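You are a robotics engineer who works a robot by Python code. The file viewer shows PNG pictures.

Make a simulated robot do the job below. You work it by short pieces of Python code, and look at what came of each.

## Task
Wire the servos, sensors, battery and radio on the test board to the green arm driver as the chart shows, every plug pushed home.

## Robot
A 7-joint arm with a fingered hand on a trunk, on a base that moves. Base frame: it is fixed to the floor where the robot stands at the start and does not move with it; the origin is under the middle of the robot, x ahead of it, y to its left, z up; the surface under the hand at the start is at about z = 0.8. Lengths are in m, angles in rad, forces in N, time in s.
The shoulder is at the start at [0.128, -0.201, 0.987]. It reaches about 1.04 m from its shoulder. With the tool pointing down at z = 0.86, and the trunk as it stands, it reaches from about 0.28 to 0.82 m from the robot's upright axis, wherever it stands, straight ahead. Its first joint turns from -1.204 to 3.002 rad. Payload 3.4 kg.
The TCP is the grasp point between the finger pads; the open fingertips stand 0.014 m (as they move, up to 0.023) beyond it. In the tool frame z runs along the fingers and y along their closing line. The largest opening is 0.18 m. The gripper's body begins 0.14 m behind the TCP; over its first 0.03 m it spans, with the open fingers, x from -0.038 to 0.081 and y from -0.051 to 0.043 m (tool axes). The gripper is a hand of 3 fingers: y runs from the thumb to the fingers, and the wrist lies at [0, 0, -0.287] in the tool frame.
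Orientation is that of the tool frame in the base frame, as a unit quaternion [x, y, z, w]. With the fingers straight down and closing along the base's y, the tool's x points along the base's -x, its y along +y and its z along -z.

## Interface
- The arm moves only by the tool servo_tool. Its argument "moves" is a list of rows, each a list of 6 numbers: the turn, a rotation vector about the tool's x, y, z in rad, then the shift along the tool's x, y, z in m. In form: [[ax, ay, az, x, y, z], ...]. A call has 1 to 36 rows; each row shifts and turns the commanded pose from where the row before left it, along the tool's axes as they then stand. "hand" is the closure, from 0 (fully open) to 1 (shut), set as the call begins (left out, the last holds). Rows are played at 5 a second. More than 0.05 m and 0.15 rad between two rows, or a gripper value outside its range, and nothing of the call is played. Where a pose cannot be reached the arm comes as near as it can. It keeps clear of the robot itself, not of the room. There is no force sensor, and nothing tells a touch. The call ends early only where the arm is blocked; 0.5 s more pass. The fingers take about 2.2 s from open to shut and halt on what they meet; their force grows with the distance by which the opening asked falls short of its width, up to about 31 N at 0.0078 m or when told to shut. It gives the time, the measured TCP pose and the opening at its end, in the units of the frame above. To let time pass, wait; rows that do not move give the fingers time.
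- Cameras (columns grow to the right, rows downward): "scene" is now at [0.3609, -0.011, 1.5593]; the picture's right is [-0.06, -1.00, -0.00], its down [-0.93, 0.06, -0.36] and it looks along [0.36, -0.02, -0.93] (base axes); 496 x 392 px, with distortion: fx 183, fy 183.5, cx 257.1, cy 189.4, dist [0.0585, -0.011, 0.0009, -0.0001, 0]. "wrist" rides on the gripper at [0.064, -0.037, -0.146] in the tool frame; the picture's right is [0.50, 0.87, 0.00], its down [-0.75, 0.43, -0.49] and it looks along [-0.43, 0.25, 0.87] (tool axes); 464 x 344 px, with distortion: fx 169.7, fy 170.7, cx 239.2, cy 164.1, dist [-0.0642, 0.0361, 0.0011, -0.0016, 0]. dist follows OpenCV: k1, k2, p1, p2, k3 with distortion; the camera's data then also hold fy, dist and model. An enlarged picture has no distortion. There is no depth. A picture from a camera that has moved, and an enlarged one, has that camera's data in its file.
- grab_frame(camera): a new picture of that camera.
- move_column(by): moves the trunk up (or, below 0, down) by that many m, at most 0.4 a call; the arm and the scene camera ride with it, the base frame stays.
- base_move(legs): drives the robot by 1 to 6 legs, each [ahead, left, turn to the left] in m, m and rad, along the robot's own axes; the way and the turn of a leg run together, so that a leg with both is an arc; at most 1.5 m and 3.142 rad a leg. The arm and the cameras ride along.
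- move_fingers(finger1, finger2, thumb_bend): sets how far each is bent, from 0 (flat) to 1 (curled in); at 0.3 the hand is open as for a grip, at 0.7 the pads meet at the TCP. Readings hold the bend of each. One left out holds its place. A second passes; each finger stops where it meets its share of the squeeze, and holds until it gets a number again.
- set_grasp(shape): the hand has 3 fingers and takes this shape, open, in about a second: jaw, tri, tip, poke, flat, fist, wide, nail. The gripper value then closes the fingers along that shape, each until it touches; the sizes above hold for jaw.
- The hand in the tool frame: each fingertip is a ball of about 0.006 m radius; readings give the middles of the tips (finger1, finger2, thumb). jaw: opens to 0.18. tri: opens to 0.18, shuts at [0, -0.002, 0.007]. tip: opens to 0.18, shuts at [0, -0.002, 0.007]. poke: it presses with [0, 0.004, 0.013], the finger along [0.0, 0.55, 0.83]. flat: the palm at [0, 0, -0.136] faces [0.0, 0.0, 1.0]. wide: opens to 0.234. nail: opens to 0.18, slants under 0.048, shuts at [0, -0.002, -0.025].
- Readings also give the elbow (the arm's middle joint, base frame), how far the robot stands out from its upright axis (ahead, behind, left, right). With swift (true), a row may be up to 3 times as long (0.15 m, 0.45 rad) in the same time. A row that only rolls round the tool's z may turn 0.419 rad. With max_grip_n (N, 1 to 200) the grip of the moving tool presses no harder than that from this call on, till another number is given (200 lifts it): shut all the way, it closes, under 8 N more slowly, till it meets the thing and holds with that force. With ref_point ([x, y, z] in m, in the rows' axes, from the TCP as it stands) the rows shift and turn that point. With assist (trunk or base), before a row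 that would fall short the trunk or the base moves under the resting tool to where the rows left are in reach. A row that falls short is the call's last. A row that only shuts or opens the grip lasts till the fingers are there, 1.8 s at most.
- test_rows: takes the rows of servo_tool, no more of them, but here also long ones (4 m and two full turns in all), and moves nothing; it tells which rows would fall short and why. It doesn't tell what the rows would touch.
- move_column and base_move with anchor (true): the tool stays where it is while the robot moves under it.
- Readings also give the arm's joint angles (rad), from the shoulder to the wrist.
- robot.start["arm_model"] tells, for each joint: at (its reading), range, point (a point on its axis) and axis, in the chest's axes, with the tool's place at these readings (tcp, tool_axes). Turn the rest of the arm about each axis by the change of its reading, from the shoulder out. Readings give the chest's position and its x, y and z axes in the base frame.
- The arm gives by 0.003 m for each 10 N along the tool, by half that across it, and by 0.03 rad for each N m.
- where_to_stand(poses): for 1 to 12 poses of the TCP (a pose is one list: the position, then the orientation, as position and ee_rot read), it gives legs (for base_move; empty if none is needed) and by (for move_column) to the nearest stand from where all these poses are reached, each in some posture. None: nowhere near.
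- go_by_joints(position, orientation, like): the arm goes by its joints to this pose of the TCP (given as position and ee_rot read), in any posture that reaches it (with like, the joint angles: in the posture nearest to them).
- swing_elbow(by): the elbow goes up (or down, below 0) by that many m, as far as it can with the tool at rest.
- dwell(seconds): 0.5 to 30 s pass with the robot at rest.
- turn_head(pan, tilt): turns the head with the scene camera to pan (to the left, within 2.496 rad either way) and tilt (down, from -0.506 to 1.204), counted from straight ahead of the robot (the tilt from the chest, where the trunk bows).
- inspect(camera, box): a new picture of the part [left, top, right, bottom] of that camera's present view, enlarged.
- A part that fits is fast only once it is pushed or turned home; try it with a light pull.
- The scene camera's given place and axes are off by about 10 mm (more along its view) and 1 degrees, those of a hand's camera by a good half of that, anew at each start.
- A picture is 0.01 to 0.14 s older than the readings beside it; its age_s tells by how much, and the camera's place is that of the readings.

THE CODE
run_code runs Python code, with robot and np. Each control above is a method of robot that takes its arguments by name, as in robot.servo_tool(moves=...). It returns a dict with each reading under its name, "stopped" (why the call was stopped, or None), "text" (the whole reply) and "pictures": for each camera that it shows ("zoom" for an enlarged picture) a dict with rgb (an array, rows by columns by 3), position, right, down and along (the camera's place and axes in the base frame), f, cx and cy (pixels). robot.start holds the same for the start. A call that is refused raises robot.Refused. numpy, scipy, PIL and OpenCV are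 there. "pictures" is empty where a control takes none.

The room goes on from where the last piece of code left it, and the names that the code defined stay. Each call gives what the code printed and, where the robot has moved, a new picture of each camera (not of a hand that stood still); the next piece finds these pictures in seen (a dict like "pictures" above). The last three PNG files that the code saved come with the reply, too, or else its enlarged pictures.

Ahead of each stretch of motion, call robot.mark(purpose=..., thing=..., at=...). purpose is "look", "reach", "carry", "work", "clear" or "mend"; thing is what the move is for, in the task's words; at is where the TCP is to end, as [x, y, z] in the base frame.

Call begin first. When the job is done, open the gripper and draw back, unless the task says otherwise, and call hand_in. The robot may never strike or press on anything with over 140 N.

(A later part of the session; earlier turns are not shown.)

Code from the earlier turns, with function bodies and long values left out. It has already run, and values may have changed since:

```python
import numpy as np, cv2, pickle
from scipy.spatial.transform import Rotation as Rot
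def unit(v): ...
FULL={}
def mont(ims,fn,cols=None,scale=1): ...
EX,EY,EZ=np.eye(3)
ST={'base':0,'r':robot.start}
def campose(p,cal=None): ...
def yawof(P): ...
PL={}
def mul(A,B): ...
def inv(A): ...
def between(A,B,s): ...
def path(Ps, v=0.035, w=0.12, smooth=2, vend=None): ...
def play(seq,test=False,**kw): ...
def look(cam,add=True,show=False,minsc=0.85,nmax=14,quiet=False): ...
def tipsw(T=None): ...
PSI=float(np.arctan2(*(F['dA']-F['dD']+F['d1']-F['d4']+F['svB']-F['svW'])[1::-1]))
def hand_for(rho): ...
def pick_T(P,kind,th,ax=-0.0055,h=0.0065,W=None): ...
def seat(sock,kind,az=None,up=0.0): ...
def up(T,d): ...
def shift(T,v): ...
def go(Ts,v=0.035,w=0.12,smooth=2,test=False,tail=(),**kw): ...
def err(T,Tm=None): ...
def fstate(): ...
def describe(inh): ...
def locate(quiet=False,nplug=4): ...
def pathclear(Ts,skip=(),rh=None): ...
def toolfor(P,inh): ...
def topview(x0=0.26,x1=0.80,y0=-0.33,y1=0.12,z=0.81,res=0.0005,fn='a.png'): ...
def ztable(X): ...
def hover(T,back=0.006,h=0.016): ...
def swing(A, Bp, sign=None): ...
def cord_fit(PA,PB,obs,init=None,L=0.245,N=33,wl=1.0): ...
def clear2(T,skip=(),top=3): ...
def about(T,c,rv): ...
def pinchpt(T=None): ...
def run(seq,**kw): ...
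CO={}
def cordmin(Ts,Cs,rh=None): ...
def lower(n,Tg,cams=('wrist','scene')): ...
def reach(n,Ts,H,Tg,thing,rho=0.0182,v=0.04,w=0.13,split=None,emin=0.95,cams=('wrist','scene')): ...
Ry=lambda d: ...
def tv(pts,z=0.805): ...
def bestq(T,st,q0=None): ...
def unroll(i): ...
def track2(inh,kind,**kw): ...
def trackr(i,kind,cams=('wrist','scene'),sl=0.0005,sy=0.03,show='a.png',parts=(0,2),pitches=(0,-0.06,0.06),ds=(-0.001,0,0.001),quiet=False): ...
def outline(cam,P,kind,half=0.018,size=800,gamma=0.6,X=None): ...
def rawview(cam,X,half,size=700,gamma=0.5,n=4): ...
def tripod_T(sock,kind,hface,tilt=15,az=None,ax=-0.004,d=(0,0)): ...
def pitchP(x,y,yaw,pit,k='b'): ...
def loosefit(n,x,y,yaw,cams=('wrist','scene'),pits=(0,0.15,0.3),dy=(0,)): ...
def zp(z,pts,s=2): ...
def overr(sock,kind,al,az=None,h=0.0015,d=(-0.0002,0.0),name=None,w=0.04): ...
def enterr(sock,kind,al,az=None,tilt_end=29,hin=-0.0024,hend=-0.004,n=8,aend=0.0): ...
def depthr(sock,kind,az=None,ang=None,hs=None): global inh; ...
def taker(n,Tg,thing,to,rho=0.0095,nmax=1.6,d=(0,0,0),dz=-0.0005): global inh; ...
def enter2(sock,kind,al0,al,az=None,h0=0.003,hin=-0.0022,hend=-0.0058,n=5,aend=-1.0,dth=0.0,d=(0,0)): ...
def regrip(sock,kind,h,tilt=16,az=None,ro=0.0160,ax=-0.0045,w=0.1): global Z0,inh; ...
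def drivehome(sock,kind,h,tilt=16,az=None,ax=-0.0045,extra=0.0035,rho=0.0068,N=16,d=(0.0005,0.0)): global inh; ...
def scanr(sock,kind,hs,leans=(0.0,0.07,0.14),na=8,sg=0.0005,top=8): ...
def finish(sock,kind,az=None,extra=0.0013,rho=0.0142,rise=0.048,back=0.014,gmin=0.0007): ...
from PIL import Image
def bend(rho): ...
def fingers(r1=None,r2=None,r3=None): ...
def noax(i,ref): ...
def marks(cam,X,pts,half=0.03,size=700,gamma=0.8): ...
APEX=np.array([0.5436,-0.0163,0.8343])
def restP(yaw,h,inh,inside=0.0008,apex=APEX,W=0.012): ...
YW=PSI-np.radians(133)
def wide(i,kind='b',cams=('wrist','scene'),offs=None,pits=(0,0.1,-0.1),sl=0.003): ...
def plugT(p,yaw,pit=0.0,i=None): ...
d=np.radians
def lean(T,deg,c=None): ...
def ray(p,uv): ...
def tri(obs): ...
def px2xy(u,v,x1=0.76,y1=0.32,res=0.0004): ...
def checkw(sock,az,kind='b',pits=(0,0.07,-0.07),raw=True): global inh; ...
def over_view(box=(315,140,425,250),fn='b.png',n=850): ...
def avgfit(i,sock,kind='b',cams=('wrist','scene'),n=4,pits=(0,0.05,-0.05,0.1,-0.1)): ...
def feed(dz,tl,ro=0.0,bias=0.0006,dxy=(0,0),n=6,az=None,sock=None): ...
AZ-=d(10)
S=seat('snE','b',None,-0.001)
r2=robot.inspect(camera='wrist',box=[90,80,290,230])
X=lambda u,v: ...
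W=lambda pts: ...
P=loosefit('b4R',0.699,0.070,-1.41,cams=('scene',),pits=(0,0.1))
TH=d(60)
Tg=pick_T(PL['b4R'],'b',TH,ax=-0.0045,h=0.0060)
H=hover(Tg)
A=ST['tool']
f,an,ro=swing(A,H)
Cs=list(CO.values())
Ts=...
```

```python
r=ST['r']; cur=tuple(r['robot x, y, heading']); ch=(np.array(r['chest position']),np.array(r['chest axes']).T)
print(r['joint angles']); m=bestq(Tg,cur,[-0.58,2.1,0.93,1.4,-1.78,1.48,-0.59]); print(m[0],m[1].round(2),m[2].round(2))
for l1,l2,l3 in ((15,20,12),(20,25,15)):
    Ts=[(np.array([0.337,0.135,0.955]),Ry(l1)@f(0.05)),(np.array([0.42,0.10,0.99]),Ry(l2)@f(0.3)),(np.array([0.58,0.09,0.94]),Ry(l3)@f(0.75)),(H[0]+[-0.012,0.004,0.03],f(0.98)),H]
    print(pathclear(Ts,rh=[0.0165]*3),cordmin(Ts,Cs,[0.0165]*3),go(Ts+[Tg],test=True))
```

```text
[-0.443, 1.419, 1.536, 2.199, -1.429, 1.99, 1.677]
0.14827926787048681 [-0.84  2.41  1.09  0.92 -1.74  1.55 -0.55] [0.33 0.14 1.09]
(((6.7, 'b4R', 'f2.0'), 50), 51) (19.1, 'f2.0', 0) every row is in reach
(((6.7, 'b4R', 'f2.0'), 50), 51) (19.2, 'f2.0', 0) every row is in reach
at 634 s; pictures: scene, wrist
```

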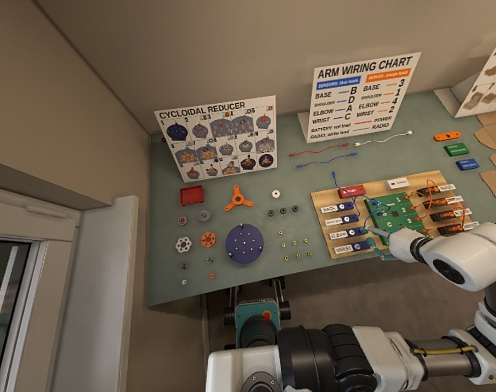

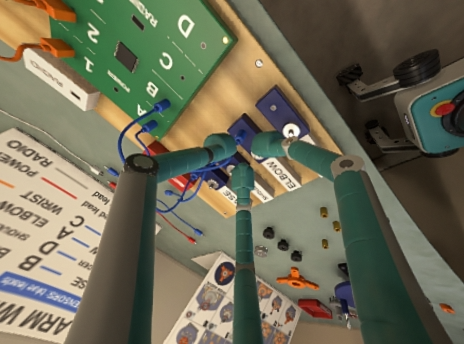

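```python
l1,l2,l3=15,20,12
Ts=[(np.array([0.337,0.135,0.955]),Ry(l1)@f(0.05)),(np.array([0.42,0.10,0.99]),Ry(l2)@f(0.3)),(np.array([0.58,0.09,0.94]),Ry(l3)@f(0.75)),(H[0]+[-0.012,0.004,0.03],f(0.98)),H]
print(len(path([ST['tool']]+Ts,0.04,0.13)))
reach('b4R',Ts,H,Tg,'first plug of the blue WRIST lead',rho=0.0165,v=0.04,split=14); print(ST['r']['joint angles'])
```

```text
21
rows 14 t 637.0 read-cmd mm [-6.9 -1.4 -3.1] mrad [-0.  8. -4.] gap 0.0229 bend [0.65, 0.65, 0.65] elbow z 1.0819
elbow [0.1834, 0.0326, 1.0819]
rows 7 t 638.9 read-cmd mm [-7.  -2.5 -2.6] mrad [-4.  8. -6.] gap 0.0229 bend [0.65, 0.65, 0.65] elbow z 1.0786
locate 3 ['ch2', 'ch3', 'r1R'] rms 0.32 sd [0.18 0.19 0.16] vis-read mm [ 0.4  0.2 -1.1] mrad [ 3.  1. -1.]
tool-aim mm [ 1.68 -4.71 -0.71] mrad [-3. 19. -9.]
t 638.9 bend [0.65, 0.65, 0.65] rho [17.2, 17.7, 17.6] lat [-0.8, -0.1, 0.2] z [7.1 6.9 6.3]
b4R moved [-0.1  0.2  0.2] yaw -1.445 pitch -5.4 roll -0.0 [125, 33] 112
tips in plug mm [[12.6, 2.2, 28.3], [-8.2, -14.8, 13.7], [-9.2, 15.9, 13.6]]
[-0.853, 2.396, 1.255, 0.934, -1.859, 1.663, -0.567]
at 639 s; pictures: scene, wrist, a.png
```

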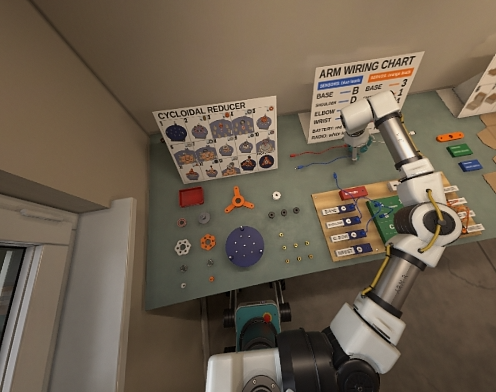

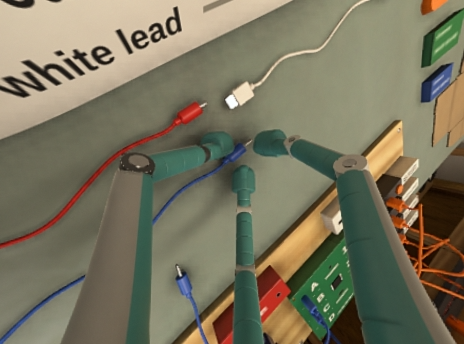

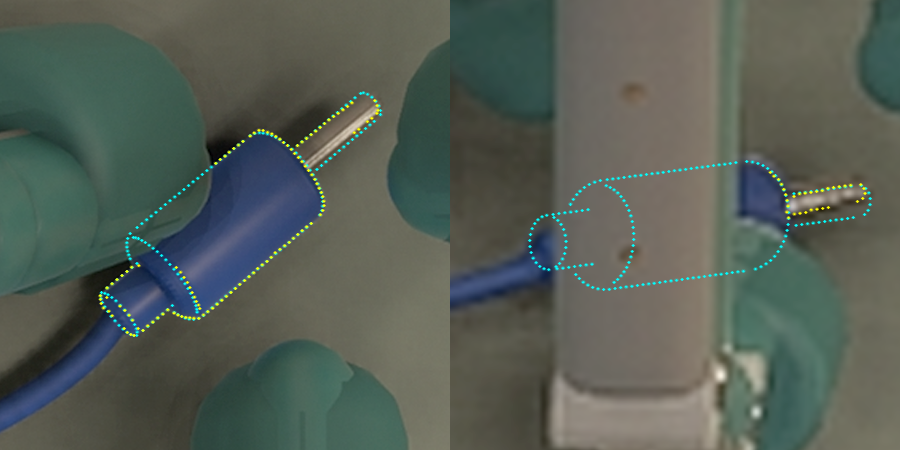

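```python
PL['b4R']=pitchP(0.6992,0.0700,-1.412,0.0); Tg=pick_T(PL['b4R'],'b',TH,ax=-0.0047,h=0.0060); z0=ST['err'][0][2]; q=lower('b4R',Tg,cams=('wrist',)); print('give',(ST['err'][0][2]-z0)*1e3)
P=pitchP(0.6992,0.0700,-1.412,0.0); print(((tipsw()-P[0])@P[1]*1e3).round(1))
```

```text
rows 5 t 640.5 read-cmd mm [-7.5  0.1 -1. ] mrad [-6.  3. -4.] gap 0.0224 bend [0.65, 0.65, 0.65] elbow z 1.0754
locate 3 ['ch2', 'r1R', 'b4R'] rms 0.47 sd [0.15 0.17 0.14] vis-read mm [ 1.4 -0.4 -0.9] mrad [ 1.  1. -2.]
tool-aim mm [0.54 1.97 1.78] mrad [-4. -6.  2.]
t 640.5 bend [0.65, 0.65, 0.65] rho [17.2, 17.1, 16.5] lat [-0.8, -0.9, -0.0] z [7.1 6.4 6.9]
b4R moved [-0.1  0.   0.1] yaw -1.403 pitch 0.2 roll -0.0 [102] 89
tips in plug mm [[14.2, 1.7, 13.6], [-7.9, -14.2, 1.6], [-7.8, 15.4, 1.1]]
tips over table [19.7  7.6  7.1]
give 1.5931265282124185
[[ 14.1   1.7  13.7]
 [ -7.8 -14.4   1.6]
 [ -8.   15.2   1.1]]
at 641 s; pictures: scene, wrist, a.png
```

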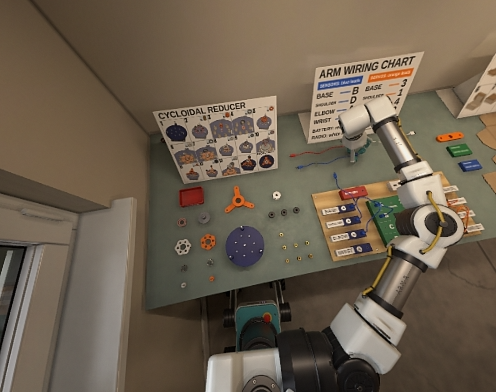

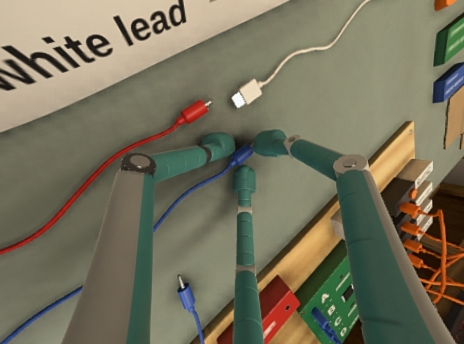

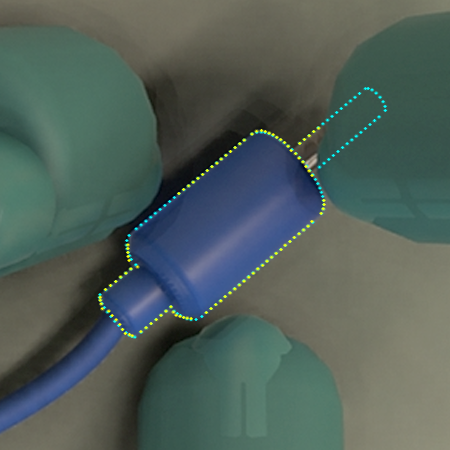

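```python
P=PL.pop('b4R'); play([shift(ST['cmd'],-EZ*0.0005+P[1][:,0]*0.0009)],max_grip_n=6)
fingers(None,0.0098,0.0098); locate(); look('scene',add=False,quiet=True); i0=unroll(mul(inv(ST['tool']),P)); i0=trackr(i0,'b',cams=('wrist',),sl=0.002,sy=0.03); 
Q=mul(ST['tool'],i0); cam=campose(FULL['wrist'])[1]; v=Q[0]-cam; c=cam+v*(ztable(Q[0])+0.006-cam[2])/v[2]; i0=unroll(mul(inv(ST['tool']),pitchP(c[0],c[1],yawof(Q),0.0))); describe(i0); inh=i0
tp=tipsw(); pd=np.linalg.norm(tp[1]-tp[2])*1e3; print('pinch',pd)
if 18.5<pd<23.5:
    robot.mark(purpose='carry',thing='blue WRIST lead',at=[0.545,-0.012,0.85])
    go([shift(up(ST['tool'],0.03),np.array([-0.006,-0.012,0]))],v=0.010,w=0.06); fstate(); locate(); look('scene',add=False,quiet=True)
    i1=trackr(i0,'b',cams=('wrist',),sl=0.002,sy=0.03); describe(noax(i1,i0))
```

```text
rows 1 t 641.0 read-cmd mm [-7.9  1.  -0.4] mrad [-8.  3. -6.] gap 0.0216 bend [0.65, 0.65, 0.65] elbow z 1.079
read-cmd [-7.2  1.3 -1. ] None
t 642.4 bend [0.65, 0.67, 0.68] rho [17.2, 11.4, 12.3] lat [-0.8, -0.3, 0.2] z [7.1 8.  8.5]
locate 3 ['ch2', 'ch3', 'r1R'] rms 0.51 sd [0.17 0.17 0.14] vis-read mm [ 1.4 -0.4 -0.9] mrad [ 4. -1.  2.]
fits [(52, [1.3, -1.0, 1.1]), (51, [0.1, -0.9, -2.1]), (51, [-0.1, -0.8, -2.3]), (50, [1.5, -0.9, 1.6]), (50, [1.5, -0.9, 1.3])] [56]
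theta 59.8 z in plug [ 0.5   0.   -0.86] tips in plug mm [[13.1, 1.0, 13.2], [-5.9, -9.9, 1.1], [-6.2, 10.9, 0.4]]
pinch 20.812256004575744
rows 5 t 644.1 read-cmd mm [-6.7 -0.8 -3.2] mrad [-5.  4. -4.] gap 0.0116 bend [0.65, 0.68, 0.68] elbow z 1.0883
t 644.1 bend [0.65, 0.68, 0.68] rho [17.2, 10.1, 12.6] lat [-0.8, -1.0, 0.2] z [7.1 6.5 8.9]
locate 4 ['ch3', 'ch2', 'r1R'] rms 0.64 sd [0.12 0.14 0.11] vis-read mm [ 0.1 -0.3 -1.1] mrad [ 3. -1.  0.]
fits [(72, [-0.0, -0.6, -3.3]), (72, [0.1, -0.5, -3.1]), (71, [-0.0, -0.6, -3.2]), (71, [0.0, -0.6, -3.1]), (70, [0.1, -0.6, -3.1])] [94]
theta 56.8 z in plug [ 0.55  0.01 -0.84] tips in plug mm [[12.5, 0.0, 13.9], [-5.6, -10.5, 2.6], [-6.3, 9.8, -0.4]]
at 644 s; pictures: scene, wrist, a.png
```

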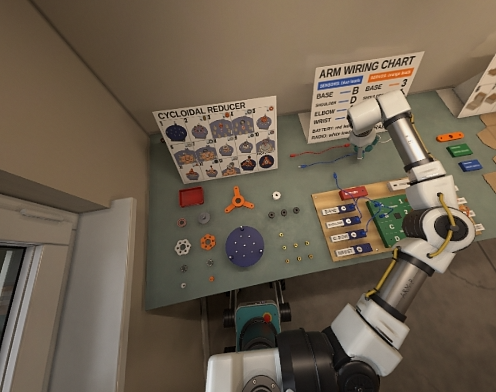

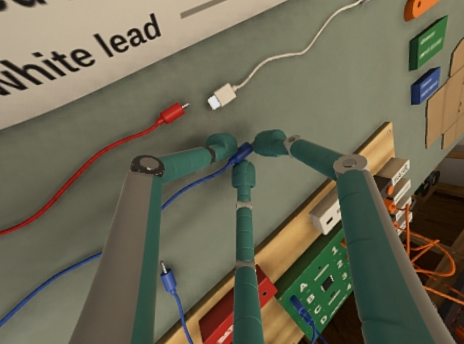

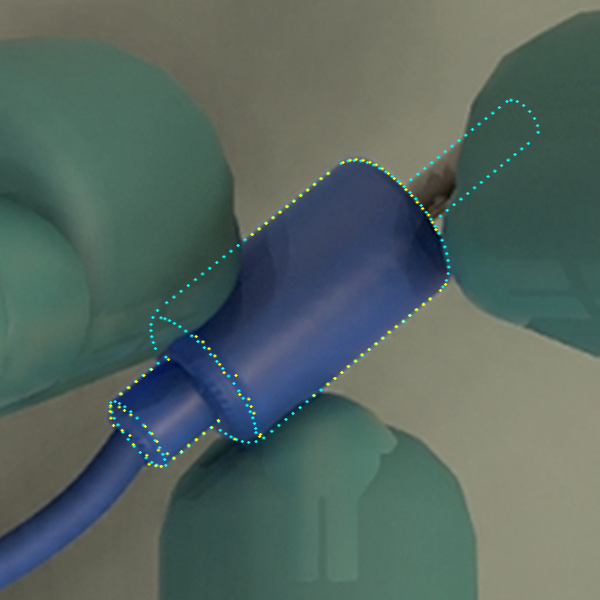

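```python
inh=noax(i1,i0); inh=unroll(((inh[0]+i0[0])/2,Rot.from_matrix([inh[1],i0[1]]).mean().as_matrix())); describe(inh)
Tr=toolfor(restP(YW,0.0035,inh,inside=0.0002),inh)
Ts=[lean(plugT([0.682,0.005,0.90],d(-82),d(0)),10),lean(plugT([0.652,-0.08,1.0],d(-84),d(-5)),18),lean(plugT([0.59,-0.03,0.925],d(-108),d(0)),8),(Tr[0]+[0.008,0.004,0.025],Tr[1]),up(Tr,0.007),Tr]
Cs=list(CO.values()); pc,cm,t_=pathclear(Ts),cordmin(Ts,Cs),go(Ts,test=True); print(pc,cm,t_)
```

```text
theta 58.3 z in plug [ 0.53  0.01 -0.85] tips in plug mm [[12.8, 0.5, 13.6], [-5.6, -9.8, 2.8], [-6.2, 10.5, -0.2]]
(((7.3, 'radio', 'f2.0'), 43), 44) (54.6, 'f1.50', 35) every row is in reach
at 644 s; pictures: scene, wrist
```

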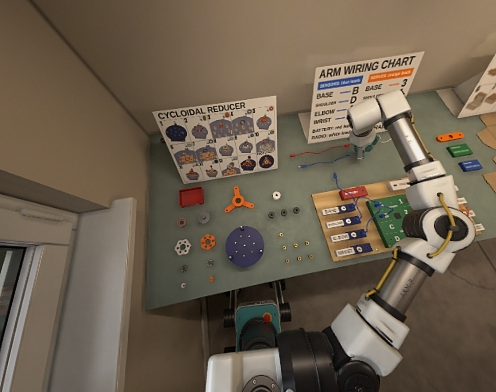

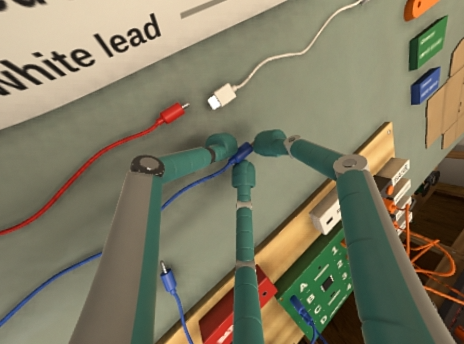

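```python
robot.mark(purpose='carry',thing='blue WRIST lead: seat its plug deeper in the fingers on the radio corner',at=[float(x) for x in Tr[0]-EZ*0.007])
go(Ts,v=0.026,w=0.12); fstate(); locate(); look('scene',add=False,quiet=True); err(Tr)
i3=trackr(inh,'b',sl=0.001,sy=0.05,pitches=(0,-0.06,0.06)); describe(i3)
P=mul(ST['tool'],i3); print('apex in plug',((APEX-P[0])@P[1]*1e3).round(1),'pitch',np.degrees(np.arcsin(P[1][2,0])),'yaw',np.degrees(yawof(P)-PSI))
mont([outline('wrist',P,'b',0.022,600),outline('scene',P,'b',0.022,600)],'a.png'); over_view((320,120,430,230))
```

```text
rows 19 t 648.5 read-cmd mm [-8.4  1.  -4.1] mrad [-6.  3. -5.] gap 0.0111 bend [0.65, 0.68, 0.68] elbow z 1.1067
t 648.5 bend [0.65, 0.68, 0.68] rho [17.2, 9.7, 12.6] lat [-0.8, 0.6, 0.2] z [7.1 7.5 8.9]
locate 6 ['radT', 'batT', 'svlE', 'svlW', 'snlE'] rms 0.78 sd [0.08 0.13 0.13] vis-read mm [-0.2 -1.2 -0.4] mrad [1. 1. 0.]
tool-aim mm [-2.02  0.87 -0.12] mrad [-6. -0. -1.]
fits [(93, [0.5, -0.5, 2.4]), (92, [0.5, -0.5, 2.3]), (92, [0.5, -0.5, 2.3]), (92, [-0.3, 0.2, -0.3]), (91, [-0.3, 0.2, -0.3])] [68, 44]
theta 61.2 z in plug [ 0.48  0.01 -0.88] tips in plug mm [[13.3, 0.3, 13.2], [-6.1, -9.0, 2.0], [-6.5, 10.1, 0.4]]
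apex in plug [-7.3  1.7 -8.7] pitch 3.1463528586438674 yaw -133.54801914012677
at 649 s; pictures: scene, wrist, a.png, b.png
```

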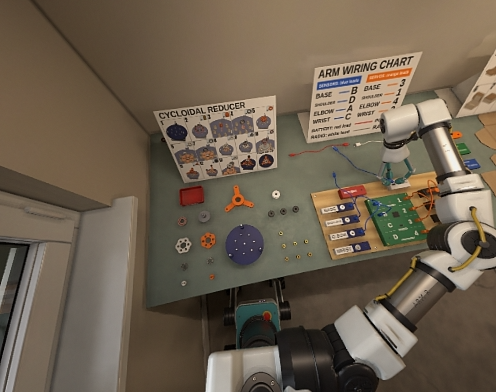

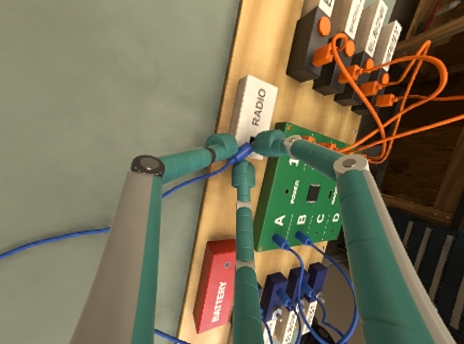

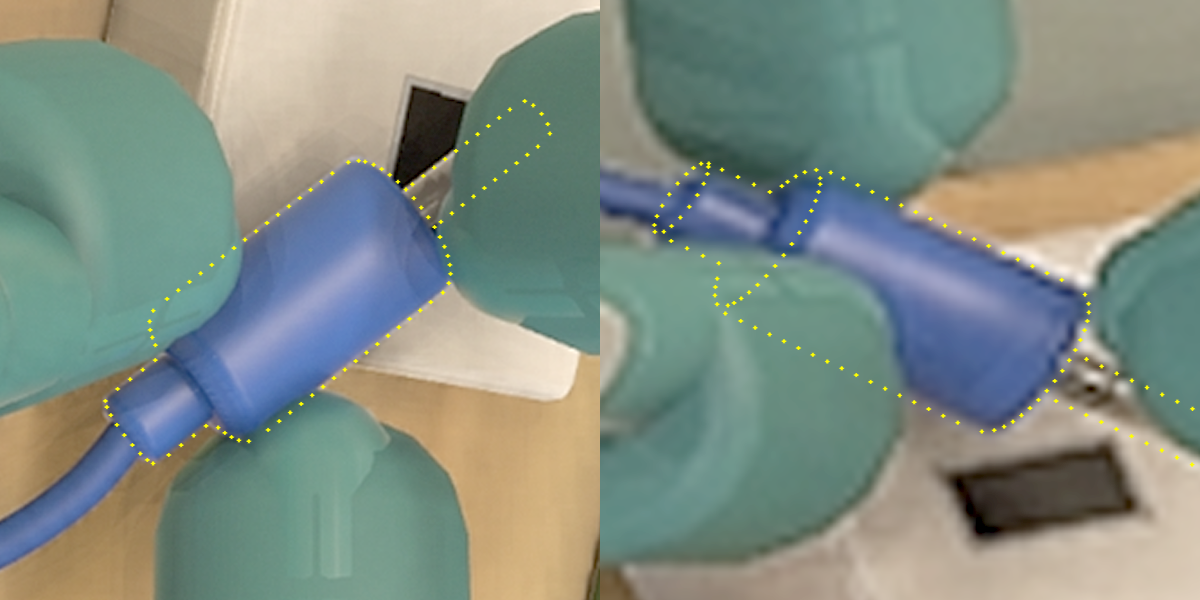

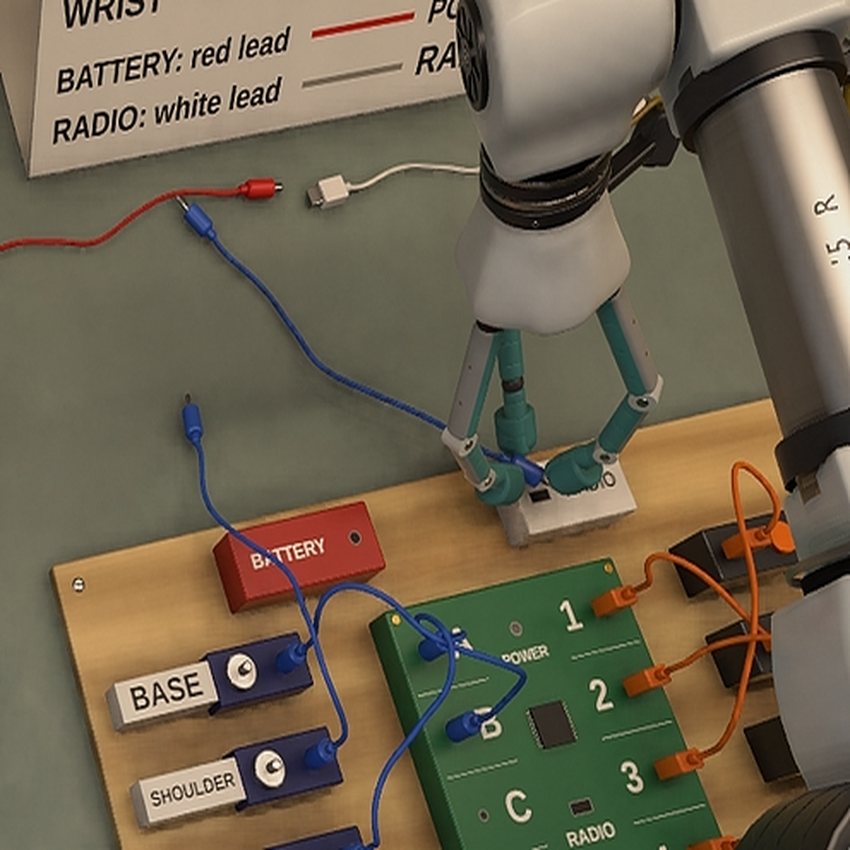

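```python
inh=unroll(((i3[0]+inh[0])/2,Rot.from_matrix([i3[1],inh[1]]).mean().as_matrix())); describe(inh)
Pr=restP(YW,0.0,inh,inside=0.0002); T0=toolfor(Pr,inh); c0=pinchpt(T0); lat=Pr[1][:,1]; T1=about(T0,c0,-lat*d(4))
z0=ST['err'][0][2]; run([up(T0,0.0018),up(between(T0,T1,0.6),0.0004),up(T1,-0.0005)],max_grip_n=5); print('give',(ST['err'][0][2]-z0)*1e3)
fingers(0.0098,None,None); locate(); look('scene',add=False,quiet=True); err(T1)
i=wide(mul(inv(ST['tool']),Pr),offs=[(0,0,0),(0,0,0.001),(0,0.001,0),(0,-0.001,0),(-0.001,0,0),(0.001,0,0)],pits=(0,-0.07,0.05)); describe(i); P=mul(ST['tool'],i); print('apex in plug',((APEX-P[0])@P[1]*1e3).round(1),'pitch',np.degrees(np.arcsin(P[1][2,0])))
```

```text
theta 59.7 z in plug [ 0.5   0.01 -0.86] tips in plug mm [[13.1, 0.4, 13.4], [-6.1, -8.8, 1.7], [-6.4, 10.3, 0.1]]
rows 3 t 650.4 read-cmd mm [-8.5 -0.4 -1.9] mrad [-3.  5. -2.] gap 0.0108 bend [0.65, 0.67, 0.69] elbow z 1.112
give 2.246177302766883
read-cmd [-8.1 -0.1 -1.9] None
t 651.2 bend [0.68, 0.68, 0.69] rho [11.8, 11.0, 12.6] lat [0.2, -0.0, 0.2] z [8.3 7.1 8.9]
locate 5 ['radT', 'batT', 'svlS', 'svlE', 'svlW', 'snlE'] rms 0.62 sd [0.08 0.13 0.12] vis-read mm [ 0.1 -0.  -0.7] mrad [ 3.  0. -0.]
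tool-aim mm [0.54 0.06 1.41] mrad [5. 2. 2.]
[(72, [0.1, 0.2, 0.8], [64, 32]), (71, [0.1, 0.2, 0.7], [65, 32]), (70, [0.0, 0.3, 1.0], [75, 32]), (70, [0.1, 0.2, 0.7], [54, 28]), (70, [0.0, 0.3, 0.9], [77, 32])]
theta 59.0 z in plug [ 0.51  0.   -0.86] tips in plug mm [[8.5, -0.6, 10.8], [-6.8, -10.1, 3.0], [-6.6, 10.5, 1.1]]
apex in plug [-6.8 -0.1 -6.4] pitch 3.129893767765054
at 651 s; pictures: scene, wrist, a.png
```

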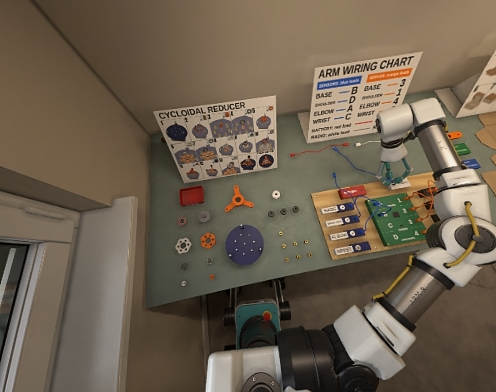

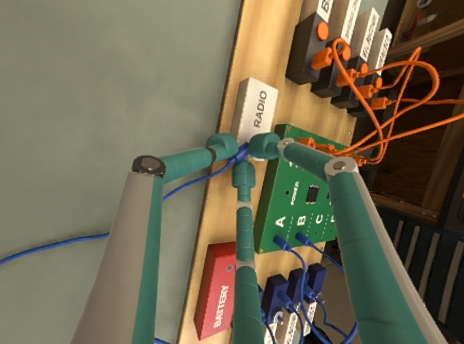

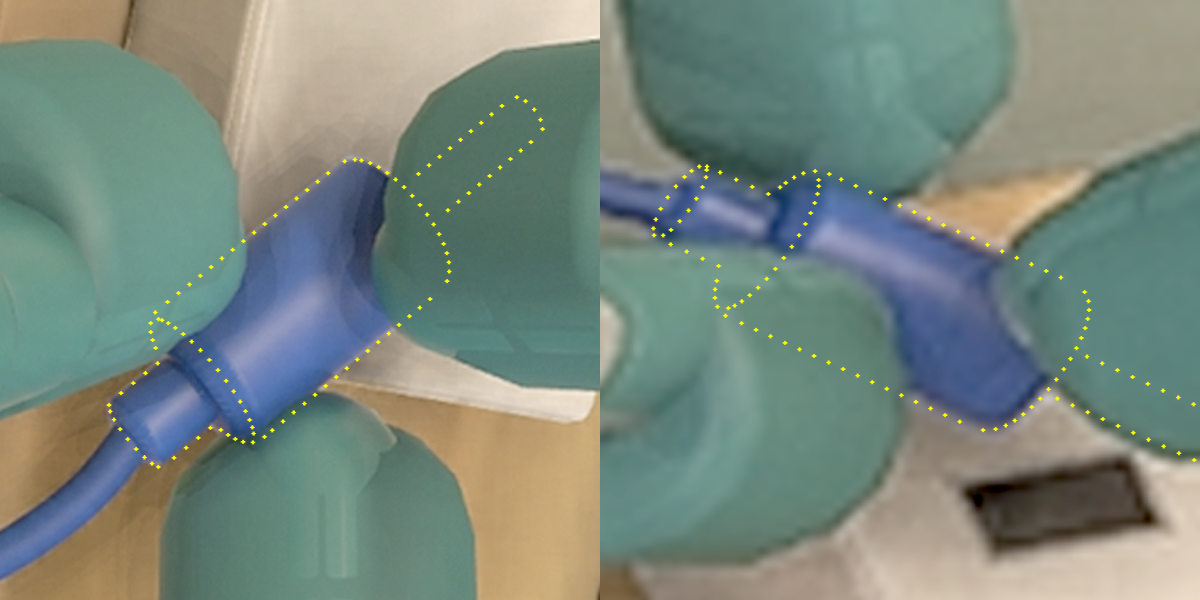

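```python
A=ST['tool']; c0=pinchpt(A); z0=ST['err'][0][2]
seq=[up(about(A,c0,-lat*d(12)*k),-0.0042*k) for k in np.arange(1,7)/6]; print(clear2(seq[-1]))
run(seq,max_grip_n=4); fstate(); print('give',(ST['err'][0][2]-z0)*1e3); locate(); look('scene',add=False,quiet=True); err(seq[-1])
i=wide(mul(inv(ST['tool']),P),offs=[(0,0,0),(0,0,0.001),(0,0.001,0),(0,-0.001,0),(-0.001,0,0),(0.001,0,0),(0,0,-0.001)],pits=(0,-0.1,-0.2,0.05)); describe(i); P=mul(ST['tool'],i); print('apex in plug',((APEX-P[0])@P[1]*1e3).round(1),'pitch',np.degrees(np.arcsin(P[1][2,0])))
```

```text
[(2.5, 'radio', 'th.0'), (3.1, 'radio', 'f2.0'), (10.9, 'radio', 'f1.0')]
rows 6 t 652.8 read-cmd mm [-7.4  0.7 -1.5] mrad [-3.  2. -5.] gap 0.006 bend [0.68, 0.68, 0.69] elbow z 1.1143
t 652.8 bend [0.68, 0.68, 0.69] rho [11.8, 12.1, 12.6] lat [0.2, -1.5, 0.2] z [8.3 7.4 8.9]
give 0.3467557486219741
locate 5 ['radT', 'svlS', 'svlE'] rms 0.38 sd [0.11 0.14 0.23] vis-read mm [-0.4 -0.1  0.4] mrad [ 2. -1.  1.]
tool-aim mm [0.35 0.77 1.44] mrad [ 0. -4. -1.]
[(67, [-0.7, -0.2, 0.6], [71, 36]), (67, [-0.8, -0.7, -0.4], [67, 28]), (66, [-0.7, -0.2, 0.6], [70, 37]), (66, [-0.7, -0.2, 0.7], [71, 37]), (66, [-0.7, -0.7, -0.5], [73, 25])]
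theta 42.2 z in plug [ 0.74  0.05 -0.67] tips in plug mm [[5.1, -0.3, 10.9], [-5.8, -12.0, -0.8], [-7.2, 10.1, -2.8]]
apex in plug [-5.5 -0.3 -7.5] pitch -2.0096041587218765
at 653 s; pictures: scene, wrist, a.png
```

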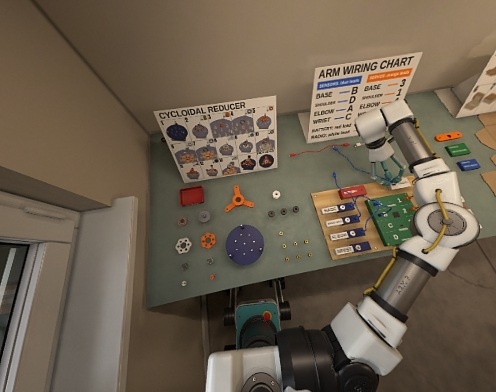

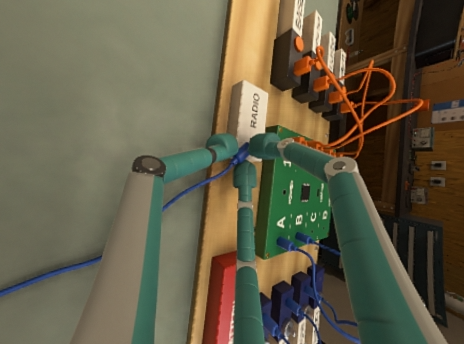

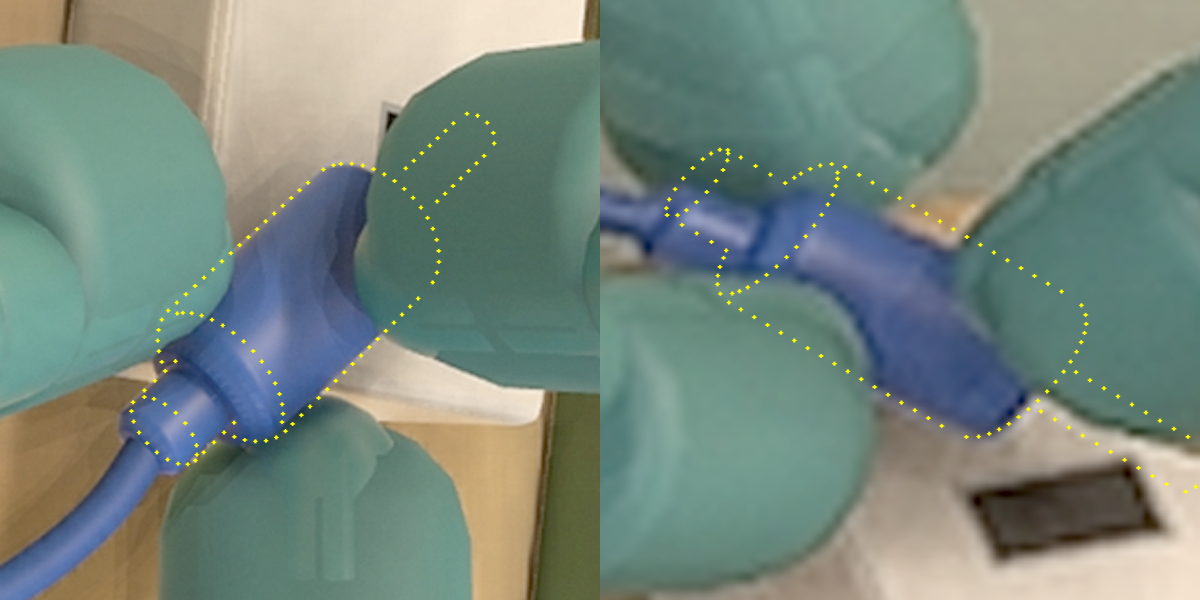

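```python
Pr=restP(YW,0.0,inh,inside=0.0002)
i=wide(mul(inv(ST['tool']),Pr),offs=[(0,0,0),(0,0,0.001),(-0.001,0,0),(-0.002,0,0),(-0.001,-0.001,0),(-0.002,-0.001,0.001),(-0.001,0.001,0),(-0.001,0,0.001),(-0.001,0,-0.001)],pits=(0,-0.08,-0.16,-0.24)); describe(i); P=mul(ST['tool'],i); print('apex in plug',((APEX-P[0])@P[1]*1e3).round(1),'pitch',np.degrees(np.arcsin(P[1][2,0])))
```

```text
[(68, [-0.2, -0.5, 0.2], [69, 25]), (68, [-0.2, -0.2, 0.7], [76, 33]), (67, [-0.3, -0.3, 0.7], [77, 33]), (67, [-0.2, -0.3, 0.7], [76, 32]), (67, [-0.2, -0.2, 0.7], [76, 36])]
theta 55.1 z in plug [ 0.57 -0.02 -0.82] tips in plug mm [[7.5, -0.4, 10.6], [-6.9, -10.8, 1.9], [-6.5, 11.3, -0.1]]
apex in plug [-7.   0.9 -5. ] pitch 11.048359830916025
at 653 s; pictures: a.png
```

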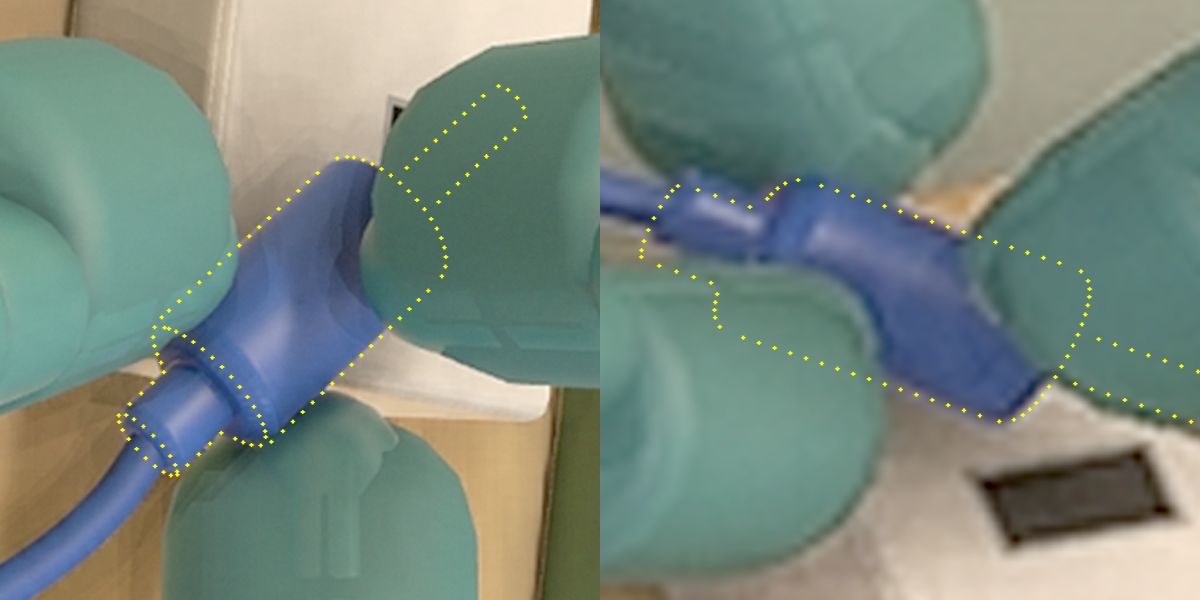

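```python
A=ST['tool']; z0=ST['err'][0][2]; seq=[up(A,-z) for z in (0.0009,0.0018,0.0027)]; print(clear2(seq[-1]))
run(seq); fstate(); print('give',(ST['err'][0][2]-z0)*1e3); locate(); look('scene',add=False,quiet=True); err(seq[-1])
i=wide(mul(inv(ST['tool']),Pr),offs=[(0,0,0),(0,0,0.001),(-0.001,0,0),(-0.002,0,0),(-0.001,-0.001,0),(-0.002,-0.001,0.001),(-0.001,0.001,0),(-0.001,0,0.001)],pits=(0,-0.06,-0.12,-0.18)); describe(i); P=mul(ST['tool'],i); print('apex in plug',((APEX-P[0])@P[1]*1e3).round(1),'pitch',np.degrees(np.arcsin(P[1][2,0])),'tips over top',(tipsw()[:,2]-APEX[2])*1e3)
```

```text
[(2.5, 'radio', 'th.0'), (3.5, 'radio', 'f2.0'), (9.6, 'radio', 'f1.0')]
rows 3 t 654.0 read-cmd mm [-8.5 -0.9 -1.1] mrad [-5.  3. -3.] gap 0.0071 bend [0.67, 0.67, 0.69] elbow z 1.109
t 654.0 bend [0.67, 0.67, 0.69] rho [12.3, 11.6, 12.6] lat [-0.3, -0.6, 0.2] z [7.7 7.7 8.9]
give 0.39999999999995595
locate 5 ['radT', 'svlS', 'svlE'] rms 0.52 sd [0.11 0.14 0.23] vis-read mm [ 0.6  0.9 -0.6] mrad [ 1.  1. -1.]
tool-aim mm [-0.16 -0.59 -0.62] mrad [-3.  3. -0.]
[(86, [0.4, 0.1, -0.4], [69, 56]), (83, [0.4, 0.1, -0.4], [70, 57]), (83, [0.4, 0.0, -0.5], [70, 57]), (79, [0.3, -0.0, -0.5], [69, 57]), (79, [0.3, -0.0, -0.5], [70, 55])]
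theta 43.5 z in plug [ 0.73  0.01 -0.69] tips in plug mm [[5.2, 0.1, 10.1], [-6.8, -10.6, -2.7], [-6.7, 10.8, -4.1]]
apex in plug [-6.5  0.  -5.6] pitch -0.34259016450652 tips over top [15.6011  3.0027  1.403 ]
at 654 s; pictures: scene, wrist, a.png
```

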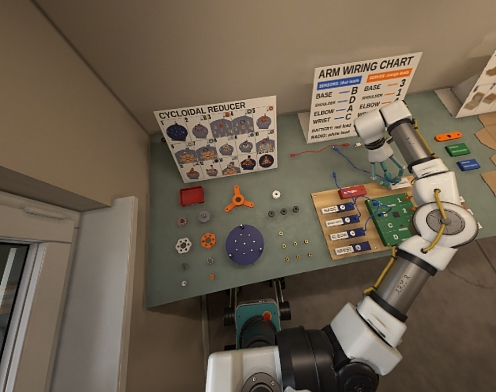

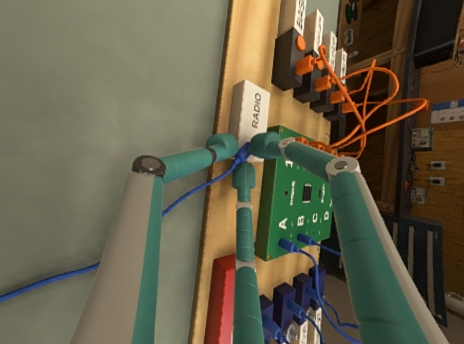

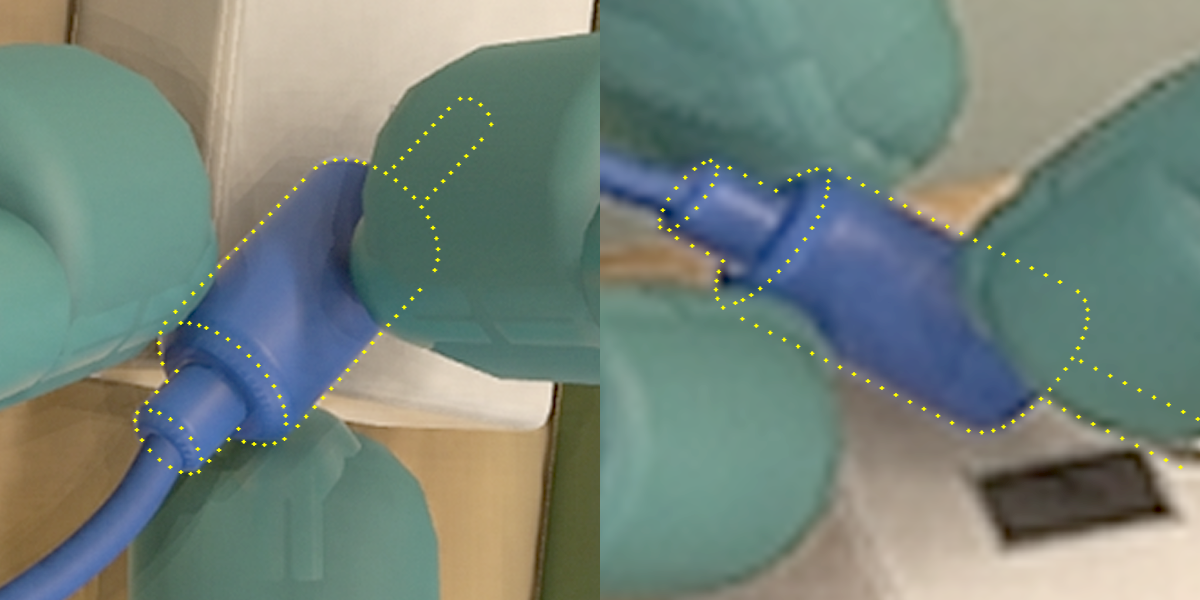

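```python
play([ST['cmd']],hand=hand_for(0.0095),max_grip_n=7); fstate(); locate(); look('scene',add=False,quiet=True)
inh=wide(mul(inv(ST['tool']),P),offs=[(0,0,0),(0,0,0.001),(0,0.001,0),(0,-0.001,0),(-0.001,0,0),(0.001,0,0)],pits=(0,0.08,-0.06)); describe(inh)
Pl=loosefit('b4L',0.728,0.158,0.75,cams=('scene',),pits=(0,0.1),dy=(0,0.2))
def rod(K,q,Ls):
    q=np.array(q,float); out=[]
    for (a,b),(la,lb) in zip(zip(K[:-1],K[1:]),zip(Ls[:-1],Ls[1:])):
        for s in np.linspace(0,1,40):
            p=np.array(a)+(np.array(b)-np.array(a))*s; L=la+(lb-la)*s; Lh=np.sqrt(max(L*L-(p[2]-0.81)**2,1e-6)); v=q-p[:2]; q=p[:2]+v/np.linalg.norm(v)*Lh
        out.append(q.round(3).tolist())
    return out
p0=mul(ST['tool'],inh)[0]
for K in ([p0,[0.58,-0.05,0.95],[0.585,-0.05,1.035],[0.49,-0.01,1.01],[0.40,0.02,0.95],[0.357,0.05,0.87]],[p0,[0.56,-0.07,0.92],[0.53,-0.09,1.0],[0.45,-0.03,0.99],[0.39,0.02,0.94],[0.357,0.05,0.87]],[p0,[0.50,-0.02,0.90],[0.43,0.01,0.92],[0.40,0.02,0.92],[0.37,0.04,0.90],[0.357,0.05,0.87]]):
    print(rod(K,Pl[0][:2],[0.255,0.25,0.245,0.235,0.228,0.225]))
```

```text
rows 1 t 654.8 read-cmd mm [-7.  -0.2 -1.6] mrad [-5.  3. -3.] gap 0.0087 bend [0.67, 0.67, 0.68] elbow z 1.109
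t 654.8 bend [0.67, 0.67, 0.68] rho [13.6, 12.6, 14.0] lat [-0.4, -0.1, -0.1] z [7.7 8.6 9.2]
locate 5 ['radT', 'svlS', 'svlE'] rms 0.43 sd [0.11 0.14 0.23] vis-read mm [-0.7  0.4 -1. ] mrad [ 3.  1. -0.]
[(97, [0.4, 0.2, -0.0], [78, 64]), (96, [0.4, 0.2, -0.0], [79, 66]), (96, [0.4, 0.2, -0.0], [76, 65]), (96, [0.4, 0.2, -0.0], [79, 64]), (96, [0.2, 0.2, -0.1], [73, 71])]
theta 43.5 z in plug [ 0.73  0.02 -0.69] tips in plug mm [[5.4, 0.2, 10.3], [-7.3, -11.4, -4.7], [-8.1, 11.6, -5.8]]
b4L [0.736  0.1497 0.8061] yaw 0.638 pitch -0.1 [144] [102, 100, 100, 99]
[[0.705, 0.115], [0.641, 0.029], [0.611, 0.016], [0.58, 0.015], [0.571, 0.016]]
[[0.697, 0.108], [0.631, 0.027], [0.596, 0.009], [0.577, 0.009], [0.57, 0.01]]
[[0.691, 0.114], [0.635, 0.086], [0.6, 0.075], [0.577, 0.07], [0.573, 0.07]]
at 655 s; pictures: scene, wrist, a.png
```

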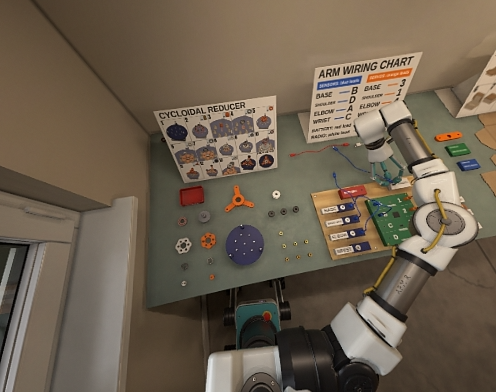

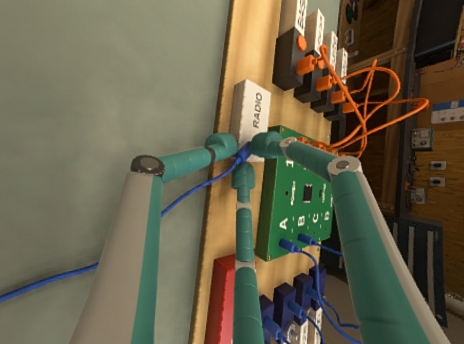

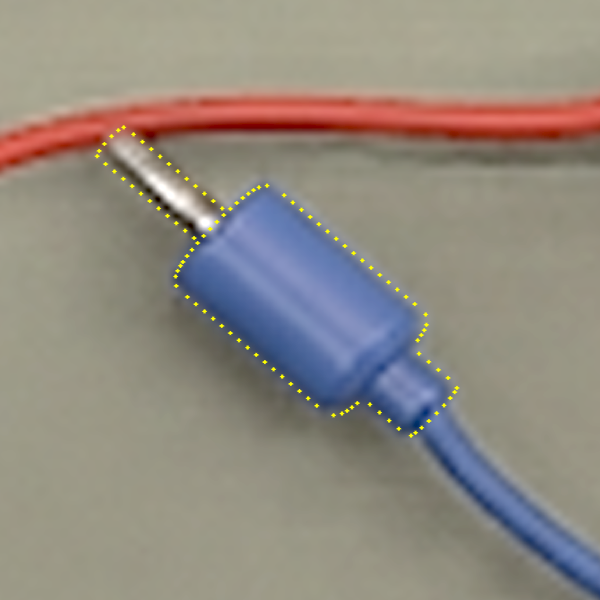

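```python
P=mul(ST['tool'],inh); mont([outline('wrist',P,'b',0.022,650),outline('scene',P,'b',0.022,650)],'a.png'); r=robot.grab_frame(camera='wrist'); print({k:r[k] for k in r if k not in('pictures','text')})
```

```text
{'stopped': None, 'taken': ''}
at 655 s; pictures: a.png
```

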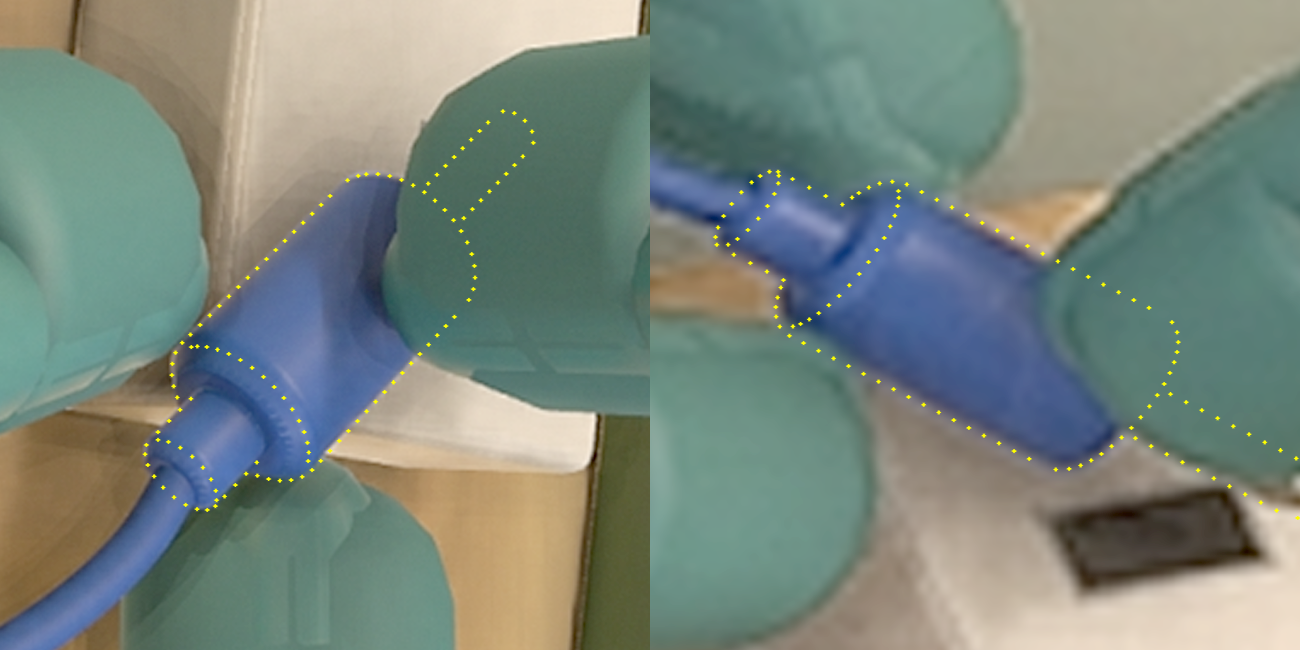

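```python
A=ST['tool']; fw=unit(P[1][:,0]*[1,1,0]); run([shift(A,EZ*0.0009+fw*0.0004),shift(A,EZ*0.0017+fw*0.0008),shift(A,EZ*0.0017+fw*0.0008)]); fstate(); locate(); look('scene',add=False,quiet=True)
inh=wide(mul(inv(ST['tool']),P),offs=[(0,0,0),(0,0,0.001),(0,0.001,0),(0,-0.001,0),(-0.001,0,0),(0.001,0,0)],pits=(0,0.08,-0.06)); describe(inh); P=mul(ST['tool'],inh); print('apex in plug',((APEX-P[0])@P[1]*1e3).round(1),'pitch',np.degrees(np.arcsin(P[1][2,0])))
```

```text
rows 3 t 655.8 read-cmd mm [-7.5 -0.2 -2.4] mrad [-4.  2. -3.] gap 0.0077 bend [0.67, 0.67, 0.68] elbow z 1.111
t 655.8 bend [0.67, 0.67, 0.68] rho [12.5, 12.6, 14.0] lat [0.4, -0.1, -0.1] z [8.6 8.6 9.2]
locate 5 ['radT', 'svlS', 'svlE'] rms 0.31 sd [0.11 0.14 0.23] vis-read mm [-0.2  0.2 -1. ] mrad [ 2.  1. -0.]
[(94, [0.9, 0.1, 0.2], [73, 62]), (90, [0.9, 0.1, 0.2], [79, 65]), (90, [1.0, 0.1, 0.3], [73, 66]), (88, [1.0, 0.1, 0.3], [78, 66]), (88, [0.6, 0.1, 0.1], [66, 62])]
theta 42.9 z in plug [ 0.73  0.02 -0.68] tips in plug mm [[5.3, -0.6, 9.5], [-7.1, -11.4, -4.2], [-7.9, 11.6, -5.3]]
apex in plug [-7.7 -0.4 -5.9] pitch -1.032584510182893
at 656 s; pictures: scene, wrist, a.png
```

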